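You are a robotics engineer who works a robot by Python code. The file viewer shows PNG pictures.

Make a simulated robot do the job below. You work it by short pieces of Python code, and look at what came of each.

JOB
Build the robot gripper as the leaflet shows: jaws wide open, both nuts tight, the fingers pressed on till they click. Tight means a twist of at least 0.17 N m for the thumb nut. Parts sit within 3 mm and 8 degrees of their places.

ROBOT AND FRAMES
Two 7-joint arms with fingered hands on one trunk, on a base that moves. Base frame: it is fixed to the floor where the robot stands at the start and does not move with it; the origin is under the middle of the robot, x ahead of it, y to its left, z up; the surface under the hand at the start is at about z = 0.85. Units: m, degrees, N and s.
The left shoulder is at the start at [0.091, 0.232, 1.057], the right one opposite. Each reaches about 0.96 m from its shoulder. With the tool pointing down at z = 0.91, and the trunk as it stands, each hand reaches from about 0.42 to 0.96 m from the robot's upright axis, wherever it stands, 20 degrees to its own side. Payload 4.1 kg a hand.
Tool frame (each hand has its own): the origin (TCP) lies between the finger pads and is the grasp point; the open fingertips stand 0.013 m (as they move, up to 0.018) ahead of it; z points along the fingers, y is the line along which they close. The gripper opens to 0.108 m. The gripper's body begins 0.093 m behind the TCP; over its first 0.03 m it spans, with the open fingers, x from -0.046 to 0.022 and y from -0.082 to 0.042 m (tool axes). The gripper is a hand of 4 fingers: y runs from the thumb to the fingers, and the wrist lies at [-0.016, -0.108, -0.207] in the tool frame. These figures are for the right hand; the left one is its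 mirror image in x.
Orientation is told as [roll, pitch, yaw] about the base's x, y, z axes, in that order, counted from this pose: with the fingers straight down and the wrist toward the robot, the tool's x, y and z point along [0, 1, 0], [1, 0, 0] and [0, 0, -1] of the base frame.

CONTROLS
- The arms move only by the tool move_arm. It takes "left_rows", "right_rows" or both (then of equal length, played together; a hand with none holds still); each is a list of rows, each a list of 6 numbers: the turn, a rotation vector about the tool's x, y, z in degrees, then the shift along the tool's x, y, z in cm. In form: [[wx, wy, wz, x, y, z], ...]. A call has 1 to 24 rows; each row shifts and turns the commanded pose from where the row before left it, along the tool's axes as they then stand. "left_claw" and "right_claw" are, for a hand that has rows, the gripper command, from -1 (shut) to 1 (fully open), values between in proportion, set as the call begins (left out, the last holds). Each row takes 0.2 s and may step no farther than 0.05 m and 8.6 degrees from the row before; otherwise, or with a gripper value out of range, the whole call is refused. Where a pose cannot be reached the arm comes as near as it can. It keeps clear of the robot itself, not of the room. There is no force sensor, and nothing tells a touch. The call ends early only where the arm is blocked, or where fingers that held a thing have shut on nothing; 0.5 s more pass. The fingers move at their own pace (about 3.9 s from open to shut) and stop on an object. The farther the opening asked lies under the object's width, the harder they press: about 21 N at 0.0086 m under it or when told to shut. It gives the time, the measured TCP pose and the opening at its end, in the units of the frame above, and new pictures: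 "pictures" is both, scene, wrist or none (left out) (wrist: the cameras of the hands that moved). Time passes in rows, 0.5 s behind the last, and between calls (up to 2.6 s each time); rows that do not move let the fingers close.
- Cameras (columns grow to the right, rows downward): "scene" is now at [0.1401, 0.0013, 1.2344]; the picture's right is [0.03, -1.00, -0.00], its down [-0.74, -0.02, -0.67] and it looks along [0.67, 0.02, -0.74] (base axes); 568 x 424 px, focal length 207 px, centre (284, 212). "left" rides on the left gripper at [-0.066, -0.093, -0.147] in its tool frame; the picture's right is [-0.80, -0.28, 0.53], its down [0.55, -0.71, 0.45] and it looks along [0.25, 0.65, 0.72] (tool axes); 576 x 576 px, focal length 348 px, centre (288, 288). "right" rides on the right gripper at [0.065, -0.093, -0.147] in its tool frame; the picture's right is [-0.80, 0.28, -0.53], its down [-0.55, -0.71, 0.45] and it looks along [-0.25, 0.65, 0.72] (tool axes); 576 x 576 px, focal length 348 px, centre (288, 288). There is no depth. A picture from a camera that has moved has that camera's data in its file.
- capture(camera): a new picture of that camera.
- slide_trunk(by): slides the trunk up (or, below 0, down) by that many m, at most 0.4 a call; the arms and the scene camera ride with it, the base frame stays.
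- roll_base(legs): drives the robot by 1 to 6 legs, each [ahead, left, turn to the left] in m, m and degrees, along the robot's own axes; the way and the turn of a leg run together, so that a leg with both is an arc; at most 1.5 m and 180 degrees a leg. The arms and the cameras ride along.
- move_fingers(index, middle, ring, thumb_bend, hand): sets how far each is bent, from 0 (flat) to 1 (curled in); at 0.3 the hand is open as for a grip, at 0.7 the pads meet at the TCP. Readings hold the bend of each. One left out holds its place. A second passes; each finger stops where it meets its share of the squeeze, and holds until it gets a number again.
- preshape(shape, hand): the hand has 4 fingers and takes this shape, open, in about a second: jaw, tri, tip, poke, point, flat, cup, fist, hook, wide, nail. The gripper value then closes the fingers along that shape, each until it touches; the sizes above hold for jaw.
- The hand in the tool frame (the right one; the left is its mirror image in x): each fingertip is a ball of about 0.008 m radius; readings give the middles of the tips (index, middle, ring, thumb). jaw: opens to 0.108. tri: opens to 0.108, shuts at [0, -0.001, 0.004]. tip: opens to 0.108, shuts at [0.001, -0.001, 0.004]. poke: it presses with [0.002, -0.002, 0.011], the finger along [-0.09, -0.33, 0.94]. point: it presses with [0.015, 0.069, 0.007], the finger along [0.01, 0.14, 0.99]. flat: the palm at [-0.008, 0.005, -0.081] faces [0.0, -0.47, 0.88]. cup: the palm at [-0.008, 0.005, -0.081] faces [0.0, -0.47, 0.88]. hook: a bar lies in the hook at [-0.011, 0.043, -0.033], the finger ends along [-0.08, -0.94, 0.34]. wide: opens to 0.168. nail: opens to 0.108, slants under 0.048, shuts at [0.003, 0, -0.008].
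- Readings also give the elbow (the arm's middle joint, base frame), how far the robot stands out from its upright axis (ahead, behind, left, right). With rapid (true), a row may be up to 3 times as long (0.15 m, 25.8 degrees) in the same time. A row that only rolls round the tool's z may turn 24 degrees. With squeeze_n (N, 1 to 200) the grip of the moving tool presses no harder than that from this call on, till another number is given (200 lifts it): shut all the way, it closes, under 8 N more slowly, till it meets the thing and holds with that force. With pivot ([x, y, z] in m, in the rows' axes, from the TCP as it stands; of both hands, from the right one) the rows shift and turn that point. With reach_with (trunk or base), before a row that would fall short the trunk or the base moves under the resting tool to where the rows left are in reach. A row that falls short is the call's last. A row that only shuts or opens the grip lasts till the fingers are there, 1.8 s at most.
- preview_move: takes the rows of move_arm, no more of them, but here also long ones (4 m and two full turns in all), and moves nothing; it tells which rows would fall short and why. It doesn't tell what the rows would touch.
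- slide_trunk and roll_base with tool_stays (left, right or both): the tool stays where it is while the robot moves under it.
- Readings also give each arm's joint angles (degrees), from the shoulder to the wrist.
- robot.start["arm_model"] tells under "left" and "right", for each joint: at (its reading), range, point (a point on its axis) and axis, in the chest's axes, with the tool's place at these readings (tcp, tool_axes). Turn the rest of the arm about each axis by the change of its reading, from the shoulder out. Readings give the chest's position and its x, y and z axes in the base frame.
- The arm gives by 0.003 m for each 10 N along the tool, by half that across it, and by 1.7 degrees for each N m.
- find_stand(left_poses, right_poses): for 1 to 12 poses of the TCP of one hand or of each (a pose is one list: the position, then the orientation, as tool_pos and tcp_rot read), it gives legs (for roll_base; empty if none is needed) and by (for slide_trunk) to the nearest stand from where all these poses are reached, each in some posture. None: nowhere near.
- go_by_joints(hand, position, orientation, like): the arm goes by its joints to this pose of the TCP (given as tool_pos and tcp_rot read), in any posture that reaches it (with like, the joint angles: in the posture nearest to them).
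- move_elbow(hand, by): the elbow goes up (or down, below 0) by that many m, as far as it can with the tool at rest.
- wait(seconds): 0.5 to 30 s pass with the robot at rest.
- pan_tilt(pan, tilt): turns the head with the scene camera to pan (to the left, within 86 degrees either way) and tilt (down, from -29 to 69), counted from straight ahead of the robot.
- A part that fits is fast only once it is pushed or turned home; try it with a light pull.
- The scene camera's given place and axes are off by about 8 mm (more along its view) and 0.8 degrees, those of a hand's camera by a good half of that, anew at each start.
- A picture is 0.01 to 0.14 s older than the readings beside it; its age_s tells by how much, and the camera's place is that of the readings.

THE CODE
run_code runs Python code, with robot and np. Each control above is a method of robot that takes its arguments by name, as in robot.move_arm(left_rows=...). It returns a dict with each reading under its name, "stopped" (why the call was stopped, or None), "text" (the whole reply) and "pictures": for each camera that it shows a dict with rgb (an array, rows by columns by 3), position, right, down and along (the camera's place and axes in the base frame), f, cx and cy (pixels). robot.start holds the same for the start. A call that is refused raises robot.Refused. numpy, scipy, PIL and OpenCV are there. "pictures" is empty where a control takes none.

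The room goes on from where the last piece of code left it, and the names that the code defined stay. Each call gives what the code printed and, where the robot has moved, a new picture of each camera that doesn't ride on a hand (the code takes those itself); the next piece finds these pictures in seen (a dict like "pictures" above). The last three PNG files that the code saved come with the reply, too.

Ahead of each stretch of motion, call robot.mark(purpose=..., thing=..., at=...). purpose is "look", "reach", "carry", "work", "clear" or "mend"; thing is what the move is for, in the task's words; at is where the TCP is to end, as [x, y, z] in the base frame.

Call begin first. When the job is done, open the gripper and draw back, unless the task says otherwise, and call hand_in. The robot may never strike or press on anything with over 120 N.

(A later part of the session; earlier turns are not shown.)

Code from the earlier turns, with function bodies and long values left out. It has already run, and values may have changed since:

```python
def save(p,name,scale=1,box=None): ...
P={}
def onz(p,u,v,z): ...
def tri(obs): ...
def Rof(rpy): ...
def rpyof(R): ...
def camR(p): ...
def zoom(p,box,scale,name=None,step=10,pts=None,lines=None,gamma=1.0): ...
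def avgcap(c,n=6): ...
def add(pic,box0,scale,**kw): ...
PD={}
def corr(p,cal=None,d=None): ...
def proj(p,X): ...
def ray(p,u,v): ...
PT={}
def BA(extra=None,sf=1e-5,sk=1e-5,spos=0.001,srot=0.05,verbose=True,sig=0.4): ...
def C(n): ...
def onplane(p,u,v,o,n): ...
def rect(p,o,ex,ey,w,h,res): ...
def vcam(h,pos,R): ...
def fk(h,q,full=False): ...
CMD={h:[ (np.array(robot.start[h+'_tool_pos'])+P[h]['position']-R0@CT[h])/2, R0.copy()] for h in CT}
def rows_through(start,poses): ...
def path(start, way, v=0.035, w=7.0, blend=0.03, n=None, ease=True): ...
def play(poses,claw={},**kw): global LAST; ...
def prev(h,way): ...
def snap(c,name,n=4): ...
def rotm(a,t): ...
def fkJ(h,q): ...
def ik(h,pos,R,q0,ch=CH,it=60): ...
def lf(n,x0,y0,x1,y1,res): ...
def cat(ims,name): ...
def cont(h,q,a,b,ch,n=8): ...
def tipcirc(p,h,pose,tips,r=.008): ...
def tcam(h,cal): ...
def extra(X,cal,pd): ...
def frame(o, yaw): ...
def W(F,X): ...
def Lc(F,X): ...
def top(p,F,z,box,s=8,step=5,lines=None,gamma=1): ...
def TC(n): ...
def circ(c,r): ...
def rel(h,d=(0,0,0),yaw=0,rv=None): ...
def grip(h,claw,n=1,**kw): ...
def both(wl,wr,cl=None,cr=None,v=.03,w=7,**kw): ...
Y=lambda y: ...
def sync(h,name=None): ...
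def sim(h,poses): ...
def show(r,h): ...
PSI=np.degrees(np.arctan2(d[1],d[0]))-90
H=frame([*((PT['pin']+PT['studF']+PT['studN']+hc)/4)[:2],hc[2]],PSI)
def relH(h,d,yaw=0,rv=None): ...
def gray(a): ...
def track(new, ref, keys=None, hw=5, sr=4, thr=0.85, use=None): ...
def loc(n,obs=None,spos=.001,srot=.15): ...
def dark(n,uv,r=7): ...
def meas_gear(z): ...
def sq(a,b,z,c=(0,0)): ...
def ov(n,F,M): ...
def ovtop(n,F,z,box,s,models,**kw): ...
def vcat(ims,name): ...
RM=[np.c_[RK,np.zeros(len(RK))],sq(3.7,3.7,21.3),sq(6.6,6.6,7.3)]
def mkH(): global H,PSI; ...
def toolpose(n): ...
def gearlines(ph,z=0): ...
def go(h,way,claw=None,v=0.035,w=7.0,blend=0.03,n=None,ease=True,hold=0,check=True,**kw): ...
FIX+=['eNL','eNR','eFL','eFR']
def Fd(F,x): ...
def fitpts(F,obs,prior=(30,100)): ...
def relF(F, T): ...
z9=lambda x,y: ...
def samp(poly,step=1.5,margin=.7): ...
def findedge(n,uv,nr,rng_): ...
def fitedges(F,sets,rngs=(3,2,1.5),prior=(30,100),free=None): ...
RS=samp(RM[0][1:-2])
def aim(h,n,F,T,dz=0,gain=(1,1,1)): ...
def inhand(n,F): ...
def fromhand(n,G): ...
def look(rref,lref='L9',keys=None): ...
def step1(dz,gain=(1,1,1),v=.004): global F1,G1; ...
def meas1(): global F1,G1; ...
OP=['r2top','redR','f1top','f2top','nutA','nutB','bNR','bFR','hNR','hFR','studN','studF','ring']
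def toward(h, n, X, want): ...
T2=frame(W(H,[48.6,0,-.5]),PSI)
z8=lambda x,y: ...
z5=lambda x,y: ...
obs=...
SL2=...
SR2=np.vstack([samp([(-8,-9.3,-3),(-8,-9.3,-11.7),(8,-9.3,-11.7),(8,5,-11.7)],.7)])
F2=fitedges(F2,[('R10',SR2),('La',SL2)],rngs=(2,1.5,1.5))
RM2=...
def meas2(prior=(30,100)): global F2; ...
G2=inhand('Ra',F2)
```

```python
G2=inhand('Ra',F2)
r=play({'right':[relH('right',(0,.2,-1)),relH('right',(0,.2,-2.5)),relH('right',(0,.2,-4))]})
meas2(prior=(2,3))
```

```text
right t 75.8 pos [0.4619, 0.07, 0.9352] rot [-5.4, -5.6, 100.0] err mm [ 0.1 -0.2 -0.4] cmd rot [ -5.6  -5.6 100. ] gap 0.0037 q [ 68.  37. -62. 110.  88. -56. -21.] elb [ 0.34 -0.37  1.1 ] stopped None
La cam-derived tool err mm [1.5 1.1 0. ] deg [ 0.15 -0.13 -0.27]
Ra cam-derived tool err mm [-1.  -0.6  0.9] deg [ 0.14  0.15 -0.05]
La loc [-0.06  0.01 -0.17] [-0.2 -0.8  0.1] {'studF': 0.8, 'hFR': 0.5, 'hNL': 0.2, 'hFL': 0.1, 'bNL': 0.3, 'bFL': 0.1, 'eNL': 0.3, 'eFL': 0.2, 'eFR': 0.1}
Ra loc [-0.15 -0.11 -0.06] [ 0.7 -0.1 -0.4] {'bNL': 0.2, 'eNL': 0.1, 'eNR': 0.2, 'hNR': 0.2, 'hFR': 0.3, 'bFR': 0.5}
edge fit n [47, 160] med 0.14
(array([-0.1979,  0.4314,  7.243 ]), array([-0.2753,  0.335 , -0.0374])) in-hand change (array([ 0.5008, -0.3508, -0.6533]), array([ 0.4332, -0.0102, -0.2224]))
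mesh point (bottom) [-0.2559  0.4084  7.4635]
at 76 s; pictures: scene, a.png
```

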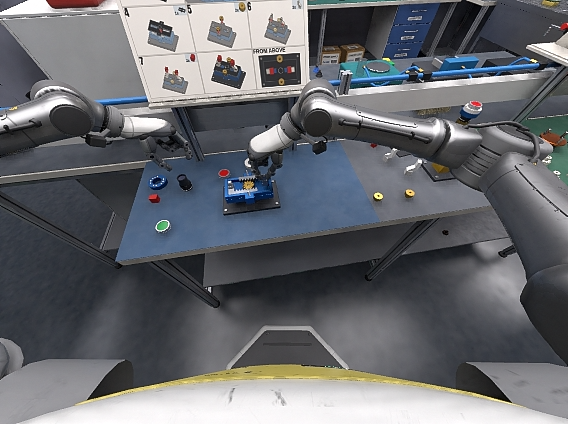

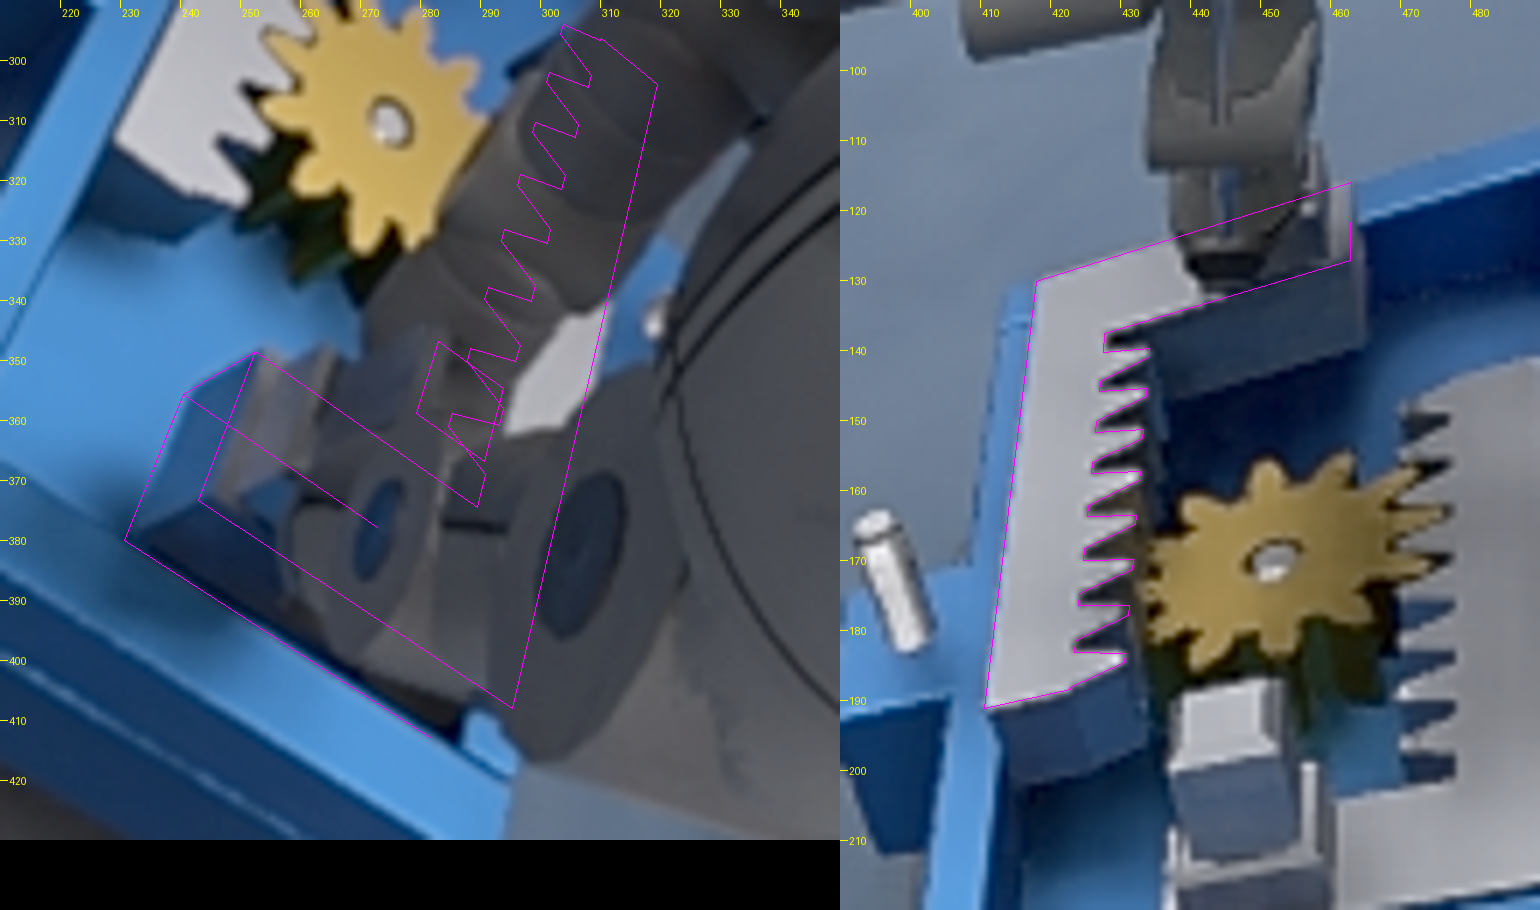

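```python
r=play({'right':[relH('right',(0,-.2,-2.6)),relH('right',(0,-.4,-5.2)),relH('right',(0,-.4,-7.5)),relH('right',(.9,-.4,-7.5)),relH('right',(1.7,-.4,-7.5))]})
meas2(prior=(2,3))
```

```text
right t 77.3 pos [0.4621, 0.0675, 0.927] rot [-5.4, -5.6, 100.0] err mm [ 0.4 -1.  -1.1] cmd rot [ -5.6  -5.6 100. ] gap 0.0036 q [ 68.  38. -62. 110.  87. -56. -21.] elb [ 0.34 -0.37  1.1 ] stopped None
La cam-derived tool err mm [1.4 1.  0.1] deg [ 0.15 -0.13 -0.27]
Ra cam-derived tool err mm [ 0.3 -1.1 -0.4] deg [0.13 0.1  0.06]
La loc [-0.08 -0.   -0.14] [-0.3 -0.8 -0. ] {'studF': 0.8, 'hFR': 0.4, 'hNL': 0.2, 'hFL': 0.0, 'bNL': 0.3, 'bFL': 0.1, 'eNL': 0.3, 'eFL': 0.2, 'eFR': 0.1}
Ra loc [-0.05 -0.05 -0.06] [-1.  -0.1  0.5] {'bNL': 0.2, 'eNL': 0.1, 'eNR': 0.2, 'hNR': 0.1, 'hFR': 0.7, 'bFR': 1.0}
edge fit n [29, 143] med 0.1
(array([ 1.713 , -0.4404,  0.2655]), array([-0.6522,  0.7315,  0.1221])) in-hand change (array([ 0.5872, -0.3065,  0.2309]), array([ 0.0554,  0.2969, -0.1709]))
mesh point (bottom) [ 1.5349 -0.6777  0.7356]
at 77 s; pictures: scene, a.png
```

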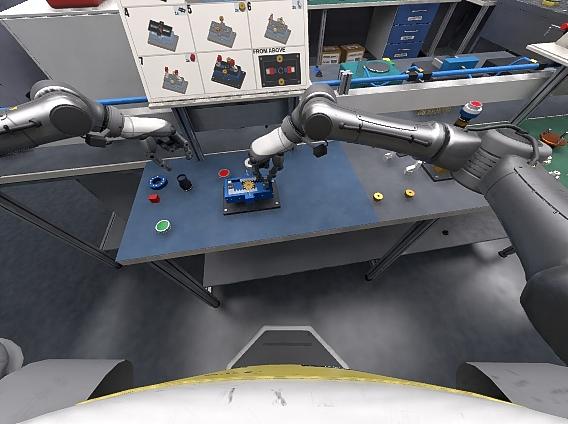

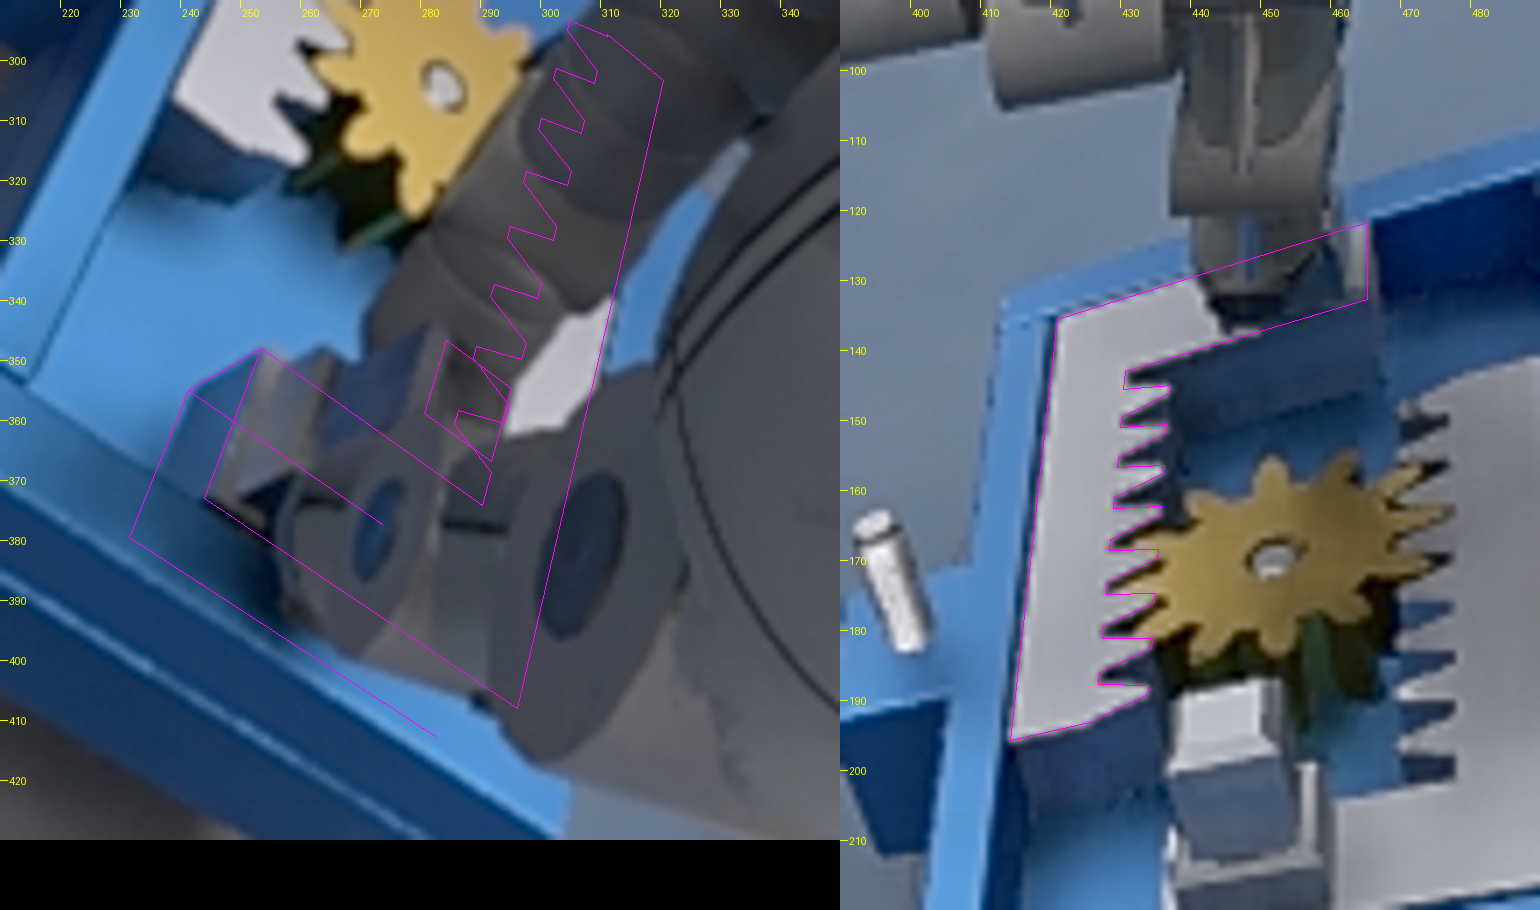

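```python
cc=np.mean([PT[k] for k in['cFL','cFR','cNR','cNL']],0);d=PT['cFL']-PT['cFR']+PT['cNL']-PT['cNR'];CV=frame(cc,np.degrees(np.arctan2(d[1],d[0]))-90);print(CV[0],np.degrees(np.arctan2(d[1],d[0]))-90)
cat([top(C(n),CV,0,(-75,-55,75,55),6,step=10,gamma=.7) for n in['right','R1']],'b.png')
print('cam obj top',tri([(C('right'),1121/5,250+836/5),(C('scene'),350+1130/7,100+516/7)]))
print('sample top',tri([(C('S3'),1610/3,206/3),(C('scene'),350+1272/7,100+91/7)]),'sample base',onz(C('scene'),350+1035/7,100+410/7,.862))
print('sign',tri([(C('right'),1377/5,250+652/5),(C('scene'),350+993/7,100+484/7)]),tri([(C('right'),1431/5,250+617/5),(C('scene'),350+1045/7,100+411/7)]))
```

```text
[ 0.6955 -0.455   0.8552] 18.931616856741442
cam obj top (array([ 0.5689, -0.5113,  0.9227]), [array([0.1, 0.5]), array([-0.3, -0.2])])
sample top (array([ 0.6919, -0.5723,  1.0124]), [array([ 0.4, -0.1]), array([-0.4,  0.1])]) sample base [ 0.727  -0.6259  0.862 ]
sign (array([ 0.6863, -0.5906,  0.8514]), [array([-0. , -0.1]), array([0.1, 0. ])]) (array([ 0.6892, -0.5895,  0.8853]), [array([-0.1, -0.4]), array([0.2, 0.1])])
at 77 s; pictures: b.png
```

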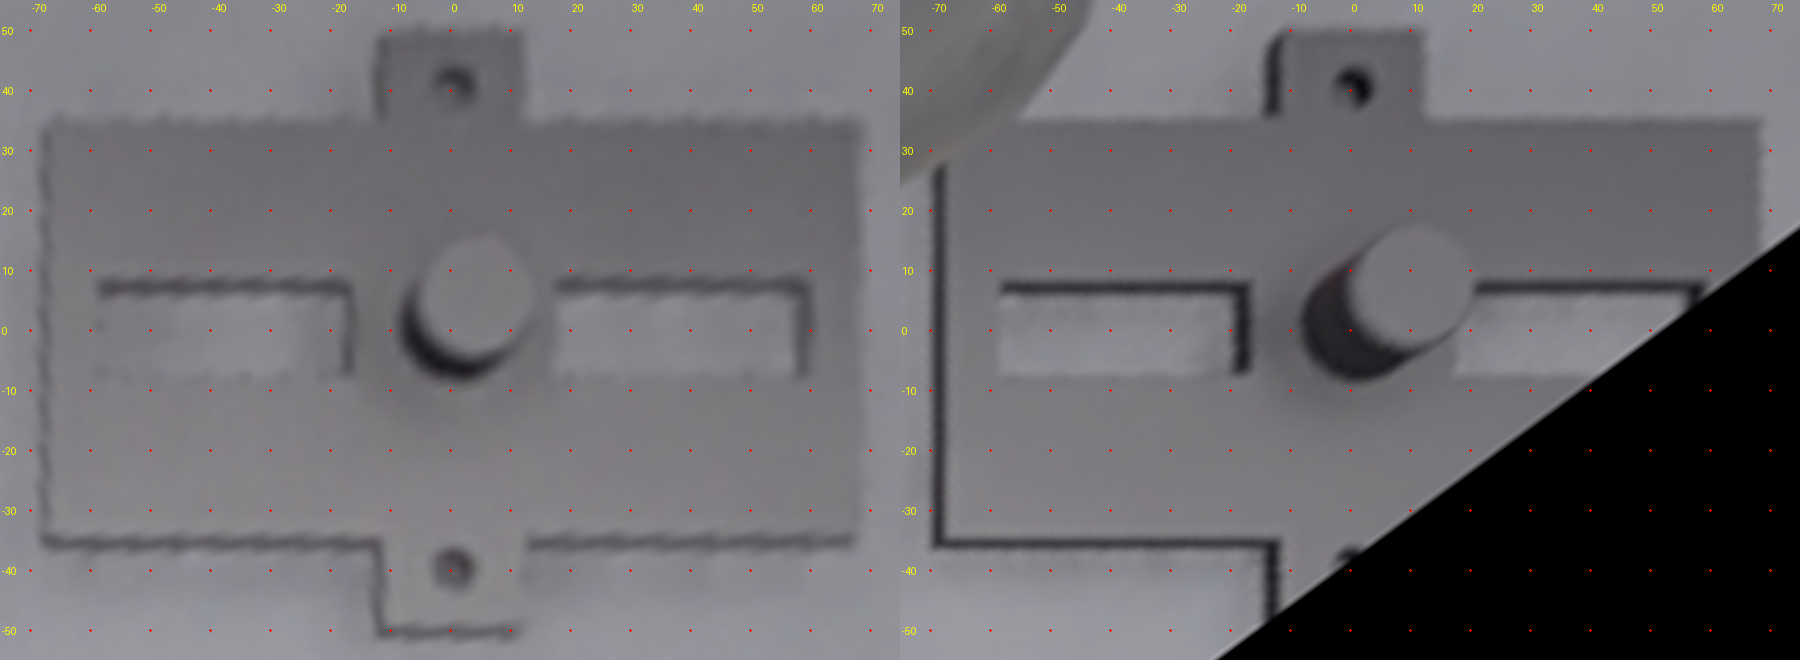

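```python
robot.mark(purpose="clear",thing="rack",at=(CMD['right'][0]+[0,0,.035]).tolist())
r=grip('right',-.42)
robot.mark(purpose="reach",thing="cover",at=[*CV[0][:2],.868])
r=go('right',[rel('right',(0,0,38)),([.54,-.16,.975],Y(60)),([.66,-.40,.96],Y(24)),([*CV[0][:2],.935],Y(18.9)),([*CV[0][:2],.905],Y(18.9))],v=.035,blend=.025,claw=-.2)
r=robot.preshape(shape='tri',hand='right');LAST=r;print(r['right_fingertips'],r['right_finger_gap'])
snap('right','R11');snap('left','La');loc('La',track('La','L9',FIX))
zoom(P['R11'],(0,0,576,576),3,'a.png',step=20,pts=proj(C('R11'),[PT[k] for k in OP+['cFL','cNL','cFR','cNR','chF','xNL']]),gamma=.7)
T1=frame(W(H,[-50,0,-.5]),PSI+180);T2=frame(W(H,[50,0,-.5]),PSI)
top(C('La'),H,-.5,(-70,-40,70,40),10,gamma=.8,lines=[Lc(H,W(T2,RM[0])),sq(58.5,27.8,0),Lc(H,W(T1,RM[0]))]).save('b.png')
```

```text
right t 79.0 pos [0.462, 0.0675, 0.9274] rot [-5.5, -5.7, 100.0] err mm [ 0.3 -1.  -0.7] cmd rot [ -5.6  -5.6 100. ] gap 0.0298 q [ 68.  38. -62. 110.  87. -56. -21.] elb [ 0.34 -0.37  1.1 ] stopped None
tips [[0.8, 23.6, 4.9], [-9.0, -4.8, -53.6], [-26.4, -7.4, -60.2], [-2.3, -23.6, 3.1]] [0.57, 0.95, 0.95, 0.59]
right t 84.3 pos [0.6952, -0.4564, 0.9054] rot [0.1, 0.1, 19.0] err mm [-0.3 -1.4  0.4] cmd rot [ 0.   0.  18.9] gap 0.0379 q [ 60.  62. -56.  69.  84. -50.  -2.] elb [ 0.25 -0.51  1.13] stopped None
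[[0.0081, 0.0586, 0.0052], [-0.01, 0.0537, 0.0046], [-0.0264, -0.0074, -0.0602], [-0.0069, -0.0605, 0.0012]] 0.1013
R11 cam-derived tool err mm [0.7 0.7 0.9] deg [0.05 0.07 0.08]
La cam-derived tool err mm [ 0.3 -0.7  0.9] deg [ 0.16 -0.11 -0.19]
La loc [ 0.   -0.09 -0.03] [-0.1 -0.4 -0.5] {'studF': 0.5, 'studN': 0.4, 'hFR': 0.2, 'hNL': 0.3, 'hFL': 0.1, 'bNL': 0.0, 'bFL': 0.1, 'eNL': 0.4, 'eFL': 0.5, 'eFR': 0.5}
at 85 s; pictures: scene, a.png, b.png
```

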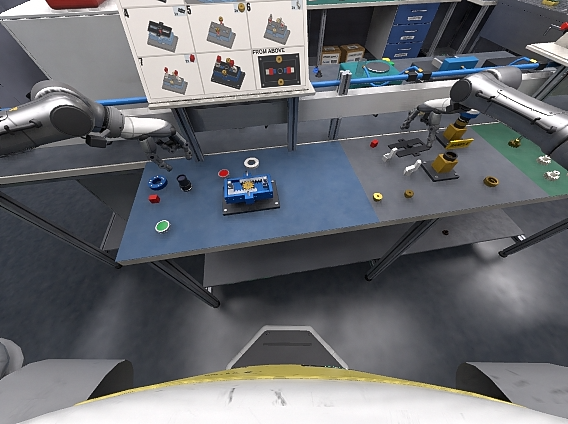

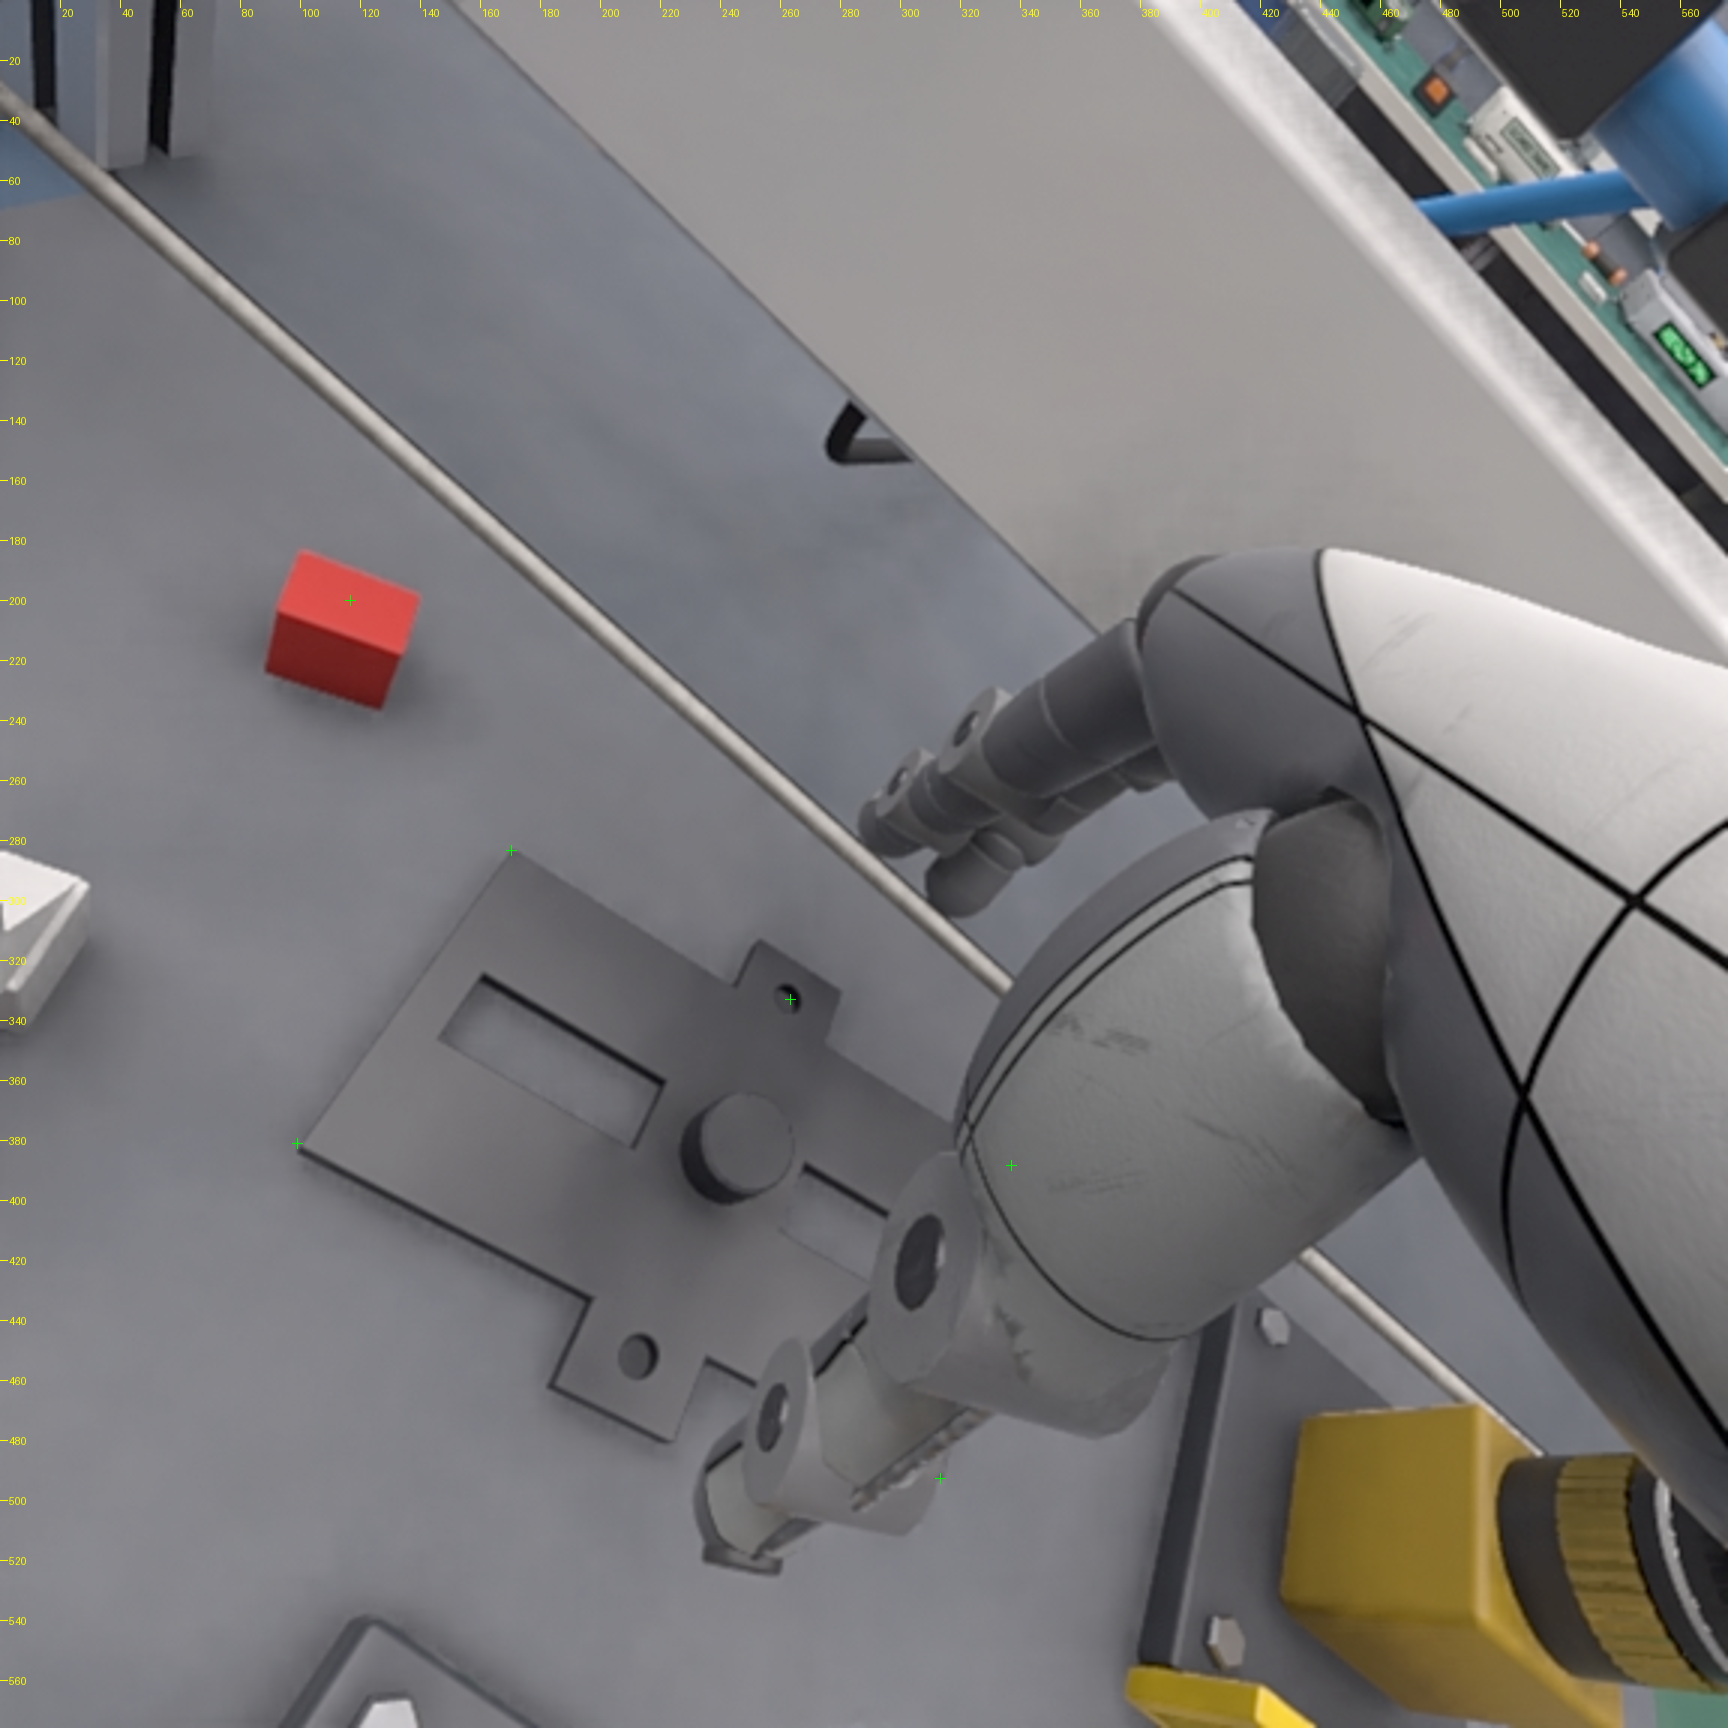

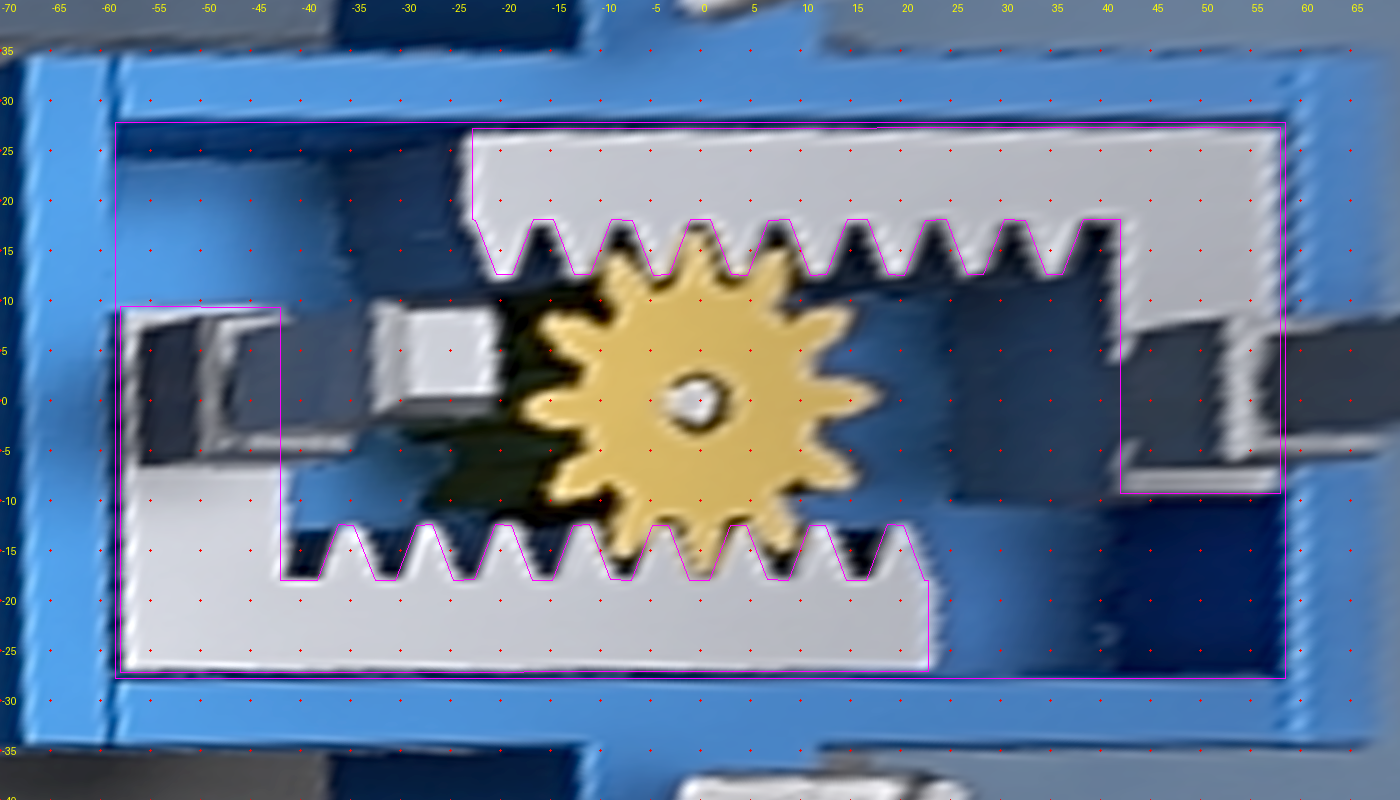

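```python
add('R11',(0,0),3,cFL=(513,847),cNL=(301,1147),chF=(787,999),chN=(638,1357),redR=(349,602),knob=(745,1143))
add('right',(0,250),5,knob=(1060,402));add('R1',(0,0),3,knob=(1170,1619))
BA(extra,spos=.0012,srot=.12,verbose=False);mkH()
print(PT['knob'],PT['chF'],PT['chN'])
d=PT['chF']-PT['chN'];CV=frame((PT['chF']+PT['chN'])/2,np.degrees(np.arctan2(d[1],d[0])));print(CV[0],np.degrees(np.arctan2(d[1],d[0])))
t=toward('right','R11',CV[0],(-.3,.5,12.8));print((t[0]-CMD['right'][0])*1000)
r=go('right',[t],v=.008,hold=3,claw=-.35)
print(r['right_fingertips'])
snap('right','Ra');PD.pop('Ra',None);loc('Ra',track('Ra','R11',['cFL','cNL','chN','redR'],hw=7))
tp,tR=toolpose('Ra');e=tR.T@(CV[0]-tp)*1000;print(e)
zoom(P['Ra'],(180,250,380,470),4,'a.png',gamma=.7)
```

```text
cost 90.59780093755636 373
scene [ 0.12 -0.56 -0.1 ] [-6.2 -4.9 12.6] [0. 0.] sd [0.12 0.12 0.1 ] [1.2 1.2 1.1] [0. 0.]
left [-0.22  0.07  0.03] [ 4.6  0.2 -8.5] [-0. -0.] sd [0.09 0.1  0.09] [0.6 0.5 0.9] [0. 0.]
right [-0.11  0.3  -0.21] [ 0.9 -0.2  7.3] [-0. -0.] sd [0.09 0.09 0.08] [0.5 0.5 0.8] [0. 0.]
[0.4524 0.1163 0.911 ] 9.789469445921213
[ 0.6949 -0.4548  0.8674] [ 0.7338 -0.4422  0.8552] [ 0.6579 -0.4684  0.8548]
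[ 0.6958 -0.4553  0.855 ] 19.033770767253785
[ -0.7503  -0.8676 -38.4758]
time_s: 88.3
left_tool_pos: [0.4941, 0.3087, 0.9595]
left_tcp_rot: [-4.8, -6.0, -47.2]
left_finger_gap: 0.0432
left_shape: tip
left_bend: [0.53, 0.93, 0.95, 0.53]
left_fingertips: [[-0.0001, 0.0287, 0.0041], [0.0096, -0.0037, -0.0507], [0.0271, -0.0079, -0.0601], [0.002, -0.0303, 0.0035]]
left_joint angles: [46.3, 83.7, -46.9, 118.8, 95.8, -44.0, -3.4]
left_elbow: [0.128, 0.5939, 1.185]
right_tool_pos: [0.6949, -0.4555, 0.8691]
right_tcp_rot: [0.1, 0.1, 19.0]
right_finger_gap: 0.036
right_shape: tri
right_bend: [0.55, 0.57, 0.95, 0.56]
right_fingertips: [[0.0098, 0.0268, 0.0053], [-0.0098, 0.0253, 0.0039], [-0.0272, -0.0073, -0.0592], [-0.0013, -0.029, 0.0029]]
right_joint angles: [57.3, 59.8, -55.8, 67.2, 82.7, -47.9, -3.0]
right_elbow: [0.25, -0.5106, 1.1155]
right joints allow a turn about the tool's z of: [120.0, -30.0]
trunk travel left (down, up): [-0.681, 0.259]
robot x, y, heading: [-0.0964, 0.0009, 0.1]
stands out: [0.862, 0.289, 0.667, 0.581]
chest position: [-0.093, 0.0007, 1.1734]
chest axes: [[1.0, 0.0, -0.004], [0.0, 1.0, -0.0001], [0.004, 0.0001, 1.0]]
head pan, tilt: [0.0, 54.9]
stopped in row 10 (right hand): the held thing left the tool; the commanded pose is now the measured one
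right t 88.3 pos [0.6949, -0.4555, 0.8691] rot [0.1, 0.1, 19.0] err mm [0.2 0.4 2.6] cmd rot [ 0.   0.  18.9] gap 0.036 q [ 57.  60. -56.  67.  83. -48.  -3.] elb [ 0.25 -0.51  1.12] stopped stopped in row 10 (right hand): the held thing left the tool; the commanded pose is now the measured one
[[0.0098, 0.0268, 0.0053], [-0.0098, 0.0253, 0.0039], [-0.0272, -0.0073, -0.0592], [-0.0013, -0.029, 0.0029]]
Ra cam-derived tool err mm [0.9 0.9 3.8] deg [ 0.11 -0.03  0.02]
Ra loc [-0.02  0.05  0.18] [-1.  -0.2  0.5] {'cFL': 1.1, 'cNL': 0.2, 'redR': 0.5}
[-0.7932  1.0258 15.733 ]
at 88 s; pictures: scene, a.png
```

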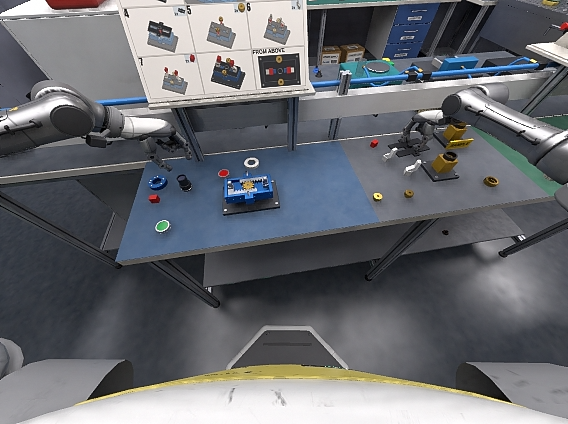

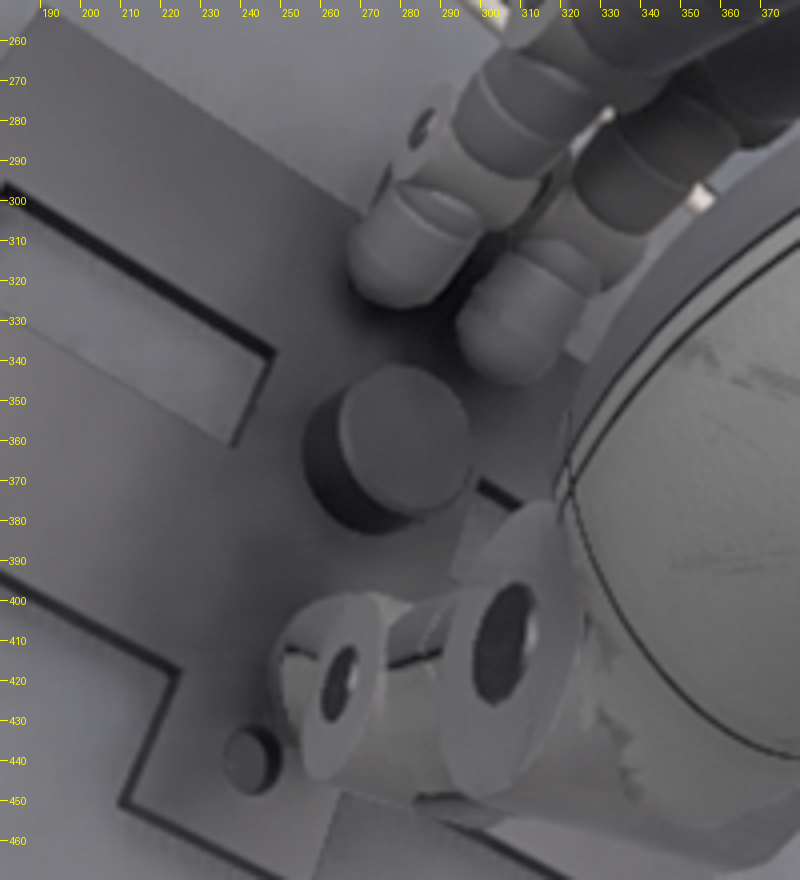

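```python
CMD['right']=[tp.copy(),Rof(LAST['right_tcp_rot'])]
r=go('right',[rel('right',(.5,-.2,-2.2))])
r=grip('right',-1,n=3,squeeze_n=14)
snap('right','Rb');PD.pop('Rb',None);loc('Rb',track('Rb','R11',['redR'],hw=12))
zoom(P['Rb'],(60,220,380,520),4,'a.png',gamma=.7,pts=proj(C('Rb'),[PT[k] for k in ['cFL','cNL','chN','knob']]))
```

```text
right t 89.0 pos [0.6945, -0.4568, 0.8669] rot [0.0, 0.1, 19.0] err mm [-0.6 -1.7 -1.6] cmd rot [ 0.1  0.1 19. ] gap 0.0374 q [ 57.  60. -56.  67.  83. -48.  -3.] elb [ 0.25 -0.51  1.11] stopped None
right t 94.5 pos [0.6943, -0.4569, 0.8671] rot [0.0, 0.2, 19.0] err mm [-0.8 -1.8 -1.4] cmd rot [ 0.1  0.1 19. ] gap 0.036 q [ 57.  60. -56.  67.  83. -48.  -3.] elb [ 0.25 -0.51  1.11] stopped None
tips [[9.3, 24.0, 4.9], [-9.8, 25.3, 3.9], [-27.2, -7.3, -59.2], [-1.5, -26.1, 3.2]] [0.57, 0.57, 0.95, 0.57]
Rb cam-derived tool err mm [-1.  -0.7 -0.4] deg [-0.04 -0.01 -0.09]
Rb loc [ 0.06 -0.07 -0.  ] [0.7 0.5 0.9] {'redR': 0.1}
at 95 s; pictures: scene, a.png
```

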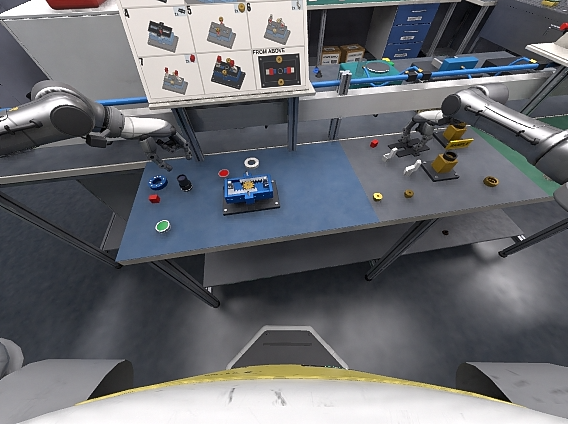

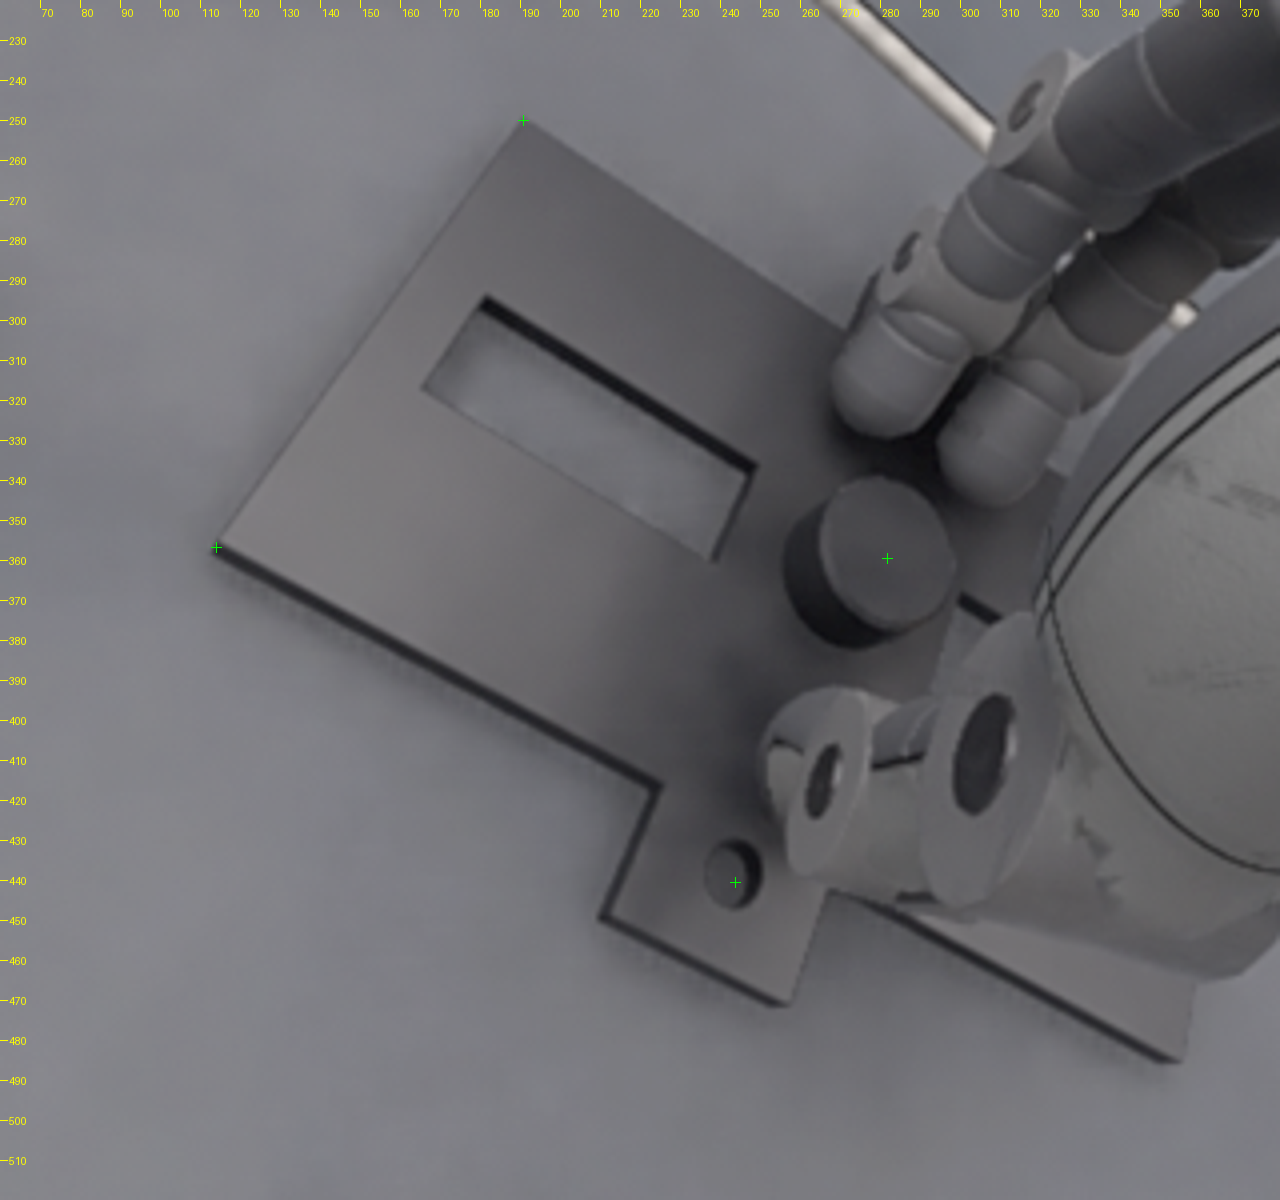

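```python
r=go('right',[rel('right',(0,0,1.8))],claw=-1,hold=4)
print(r['right_fingertips'],r['right_bend'])
snap('right','Rb');PD.pop('Rb',None);loc('Rb',track('Rb','R11',['redR'],hw=12))
zoom(P['Rb'],(160,260,380,500),4,'a.png',gamma=.7,pts=proj(C('Rb'),[PT[k] for k in ['cFL','cNL','chN','knob']]))
```

```text
right t 95.8 pos [0.6947, -0.4571, 0.8673] rot [0.1, 0.1, 19.0] err mm [-0.4 -2.  -3. ] cmd rot [ 0.1  0.1 19. ] gap 0.0355 q [ 57.  60. -56.  67.  83. -48.  -3.] elb [ 0.25 -0.51  1.11] stopped None
[[0.0093, 0.024, 0.0049], [-0.0098, 0.0253, 0.0039], [-0.0272, -0.0073, -0.0592], [-0.0013, -0.0244, 0.0026]] [0.57, 0.57, 0.95, 0.57]
Rb cam-derived tool err mm [-0.4 -0.9 -2. ] deg [ 0.03 -0.13 -0.05]
Rb loc [ 0.06 -0.07 -0.  ] [0.6 0.5 0.9] {'redR': 0.1}
at 97 s; pictures: scene, a.png
```

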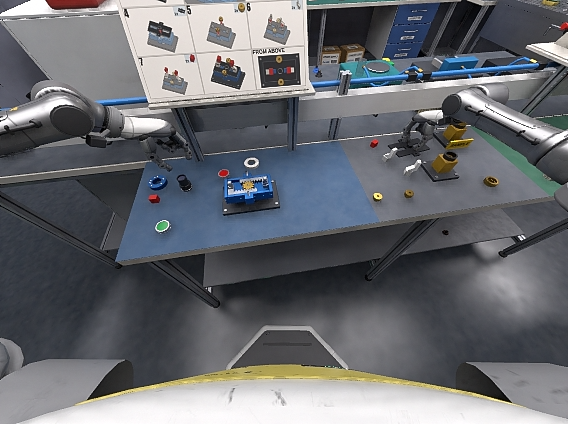

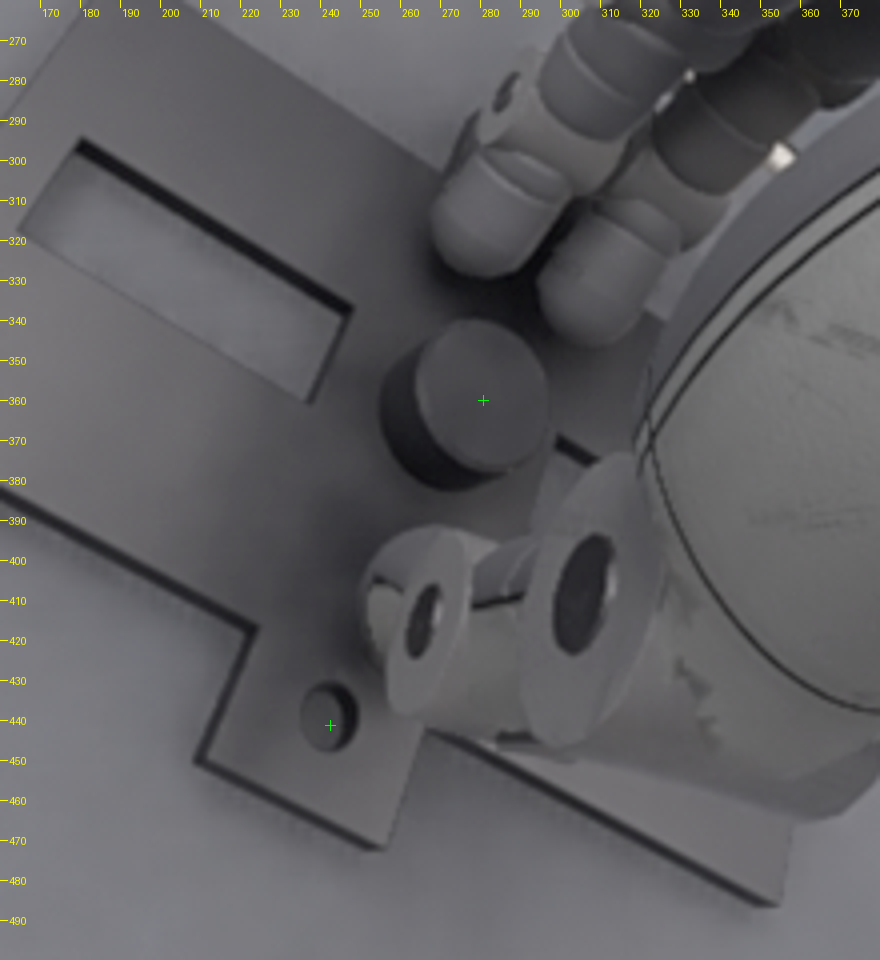

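```python
r=go('right',[rel('right',(0,0,1.8))],claw=-.3,hold=1)
print(r['right_fingertips'],r['right_bend'])
r=grip('right',-1,n=2,squeeze_n=14)
snap('right','Rb');PD.pop('Rb',None);loc('Rb',track('Rb','R11',['redR'],hw=12))
zoom(P['Rb'],(160,260,380,500),4,'a.png',gamma=.7,pts=proj(C('Rb'),[PT[k] for k in ['cFL','cNL','chN','knob']]))
```

```text
right t 99.9 pos [0.6952, -0.457, 0.8684] rot [0.1, 0.1, 19.0] err mm [ 0.1 -1.9 -3.7] cmd rot [ 0.1  0.1 19. ] gap 0.0389 q [ 57.  60. -56.  67.  83. -48.  -3.] elb [ 0.25 -0.51  1.11] stopped None
[[0.0093, 0.0261, 0.0041], [-0.0098, 0.0253, 0.0039], [-0.0272, -0.0073, -0.0592], [-0.0021, -0.028, 0.0036]] [0.57, 0.56, 0.95, 0.56]
right t 102.2 pos [0.6952, -0.457, 0.8682] rot [0.1, 0.1, 19.0] err mm [ 0.1 -1.9 -3.9] cmd rot [ 0.1  0.1 19. ] gap 0.0135 q [ 57.  60. -56.  67.  83. -48.  -3.] elb [ 0.25 -0.51  1.11] stopped None
tips [[7.9, 13.7, 4.3], [-9.9, 10.0, 4.4], [-26.7, -6.3, -67.3], [0.7, -15.0, 2.0]] [0.66, 0.69, 1.0, 0.64]
Rb cam-derived tool err mm [ 1.  -0.3 -2.5] deg [ 0.05 -0.16 -0.02]
Rb loc [ 0.01 -0.01  0.  ] [0.  0.1 0.1] {'redR': 0.0}
at 102 s; pictures: scene, a.png
```

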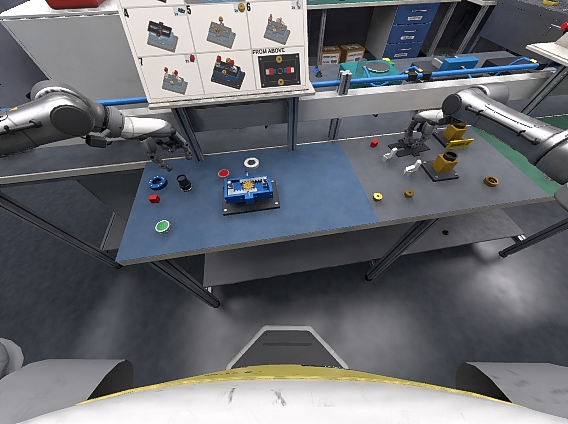

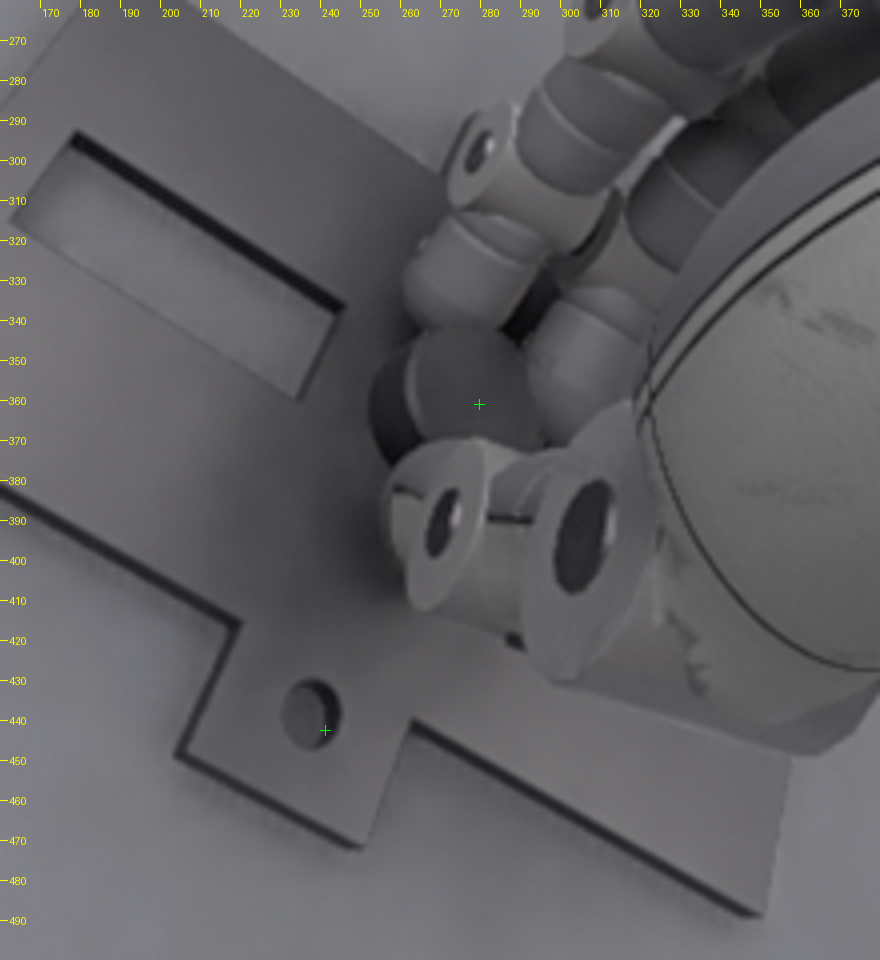

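```python
CMD['right'][0]+=np.array([.0003,-.001,-.003])
robot.mark(purpose="carry",thing="cover",at=W(H,[0,0,17]).tolist())
r=go('right',[rel('right',(0,0,16))],v=.008)
snap('right','Ra');PD.pop('Ra',None)
print(r['right_fingertips'])
cat([zoom(P[n],(90,220,380,510),3,gamma=.7) for n in['Rb','Ra']],'a.png')
```

```text
right t 103.5 pos [0.6961, -0.4583, 0.8845] rot [0.1, 0.1, 19.0] err mm [ 0.7 -2.2 -0.6] cmd rot [ 0.1  0.1 19. ] gap 0.0129 q [ 58.  61. -55.  68.  83. -49.  -2.] elb [ 0.25 -0.51  1.12] stopped None
Ra cam-derived tool err mm [ 0.2 -1.   1.1] deg [-0.06 -0.2  -0.09]
[[0.0079, 0.0137, 0.0043], [-0.0099, 0.01, 0.0044], [-0.0267, -0.0042, -0.071], [0.0007, -0.015, 0.002]]
at 104 s; pictures: scene, a.png
```

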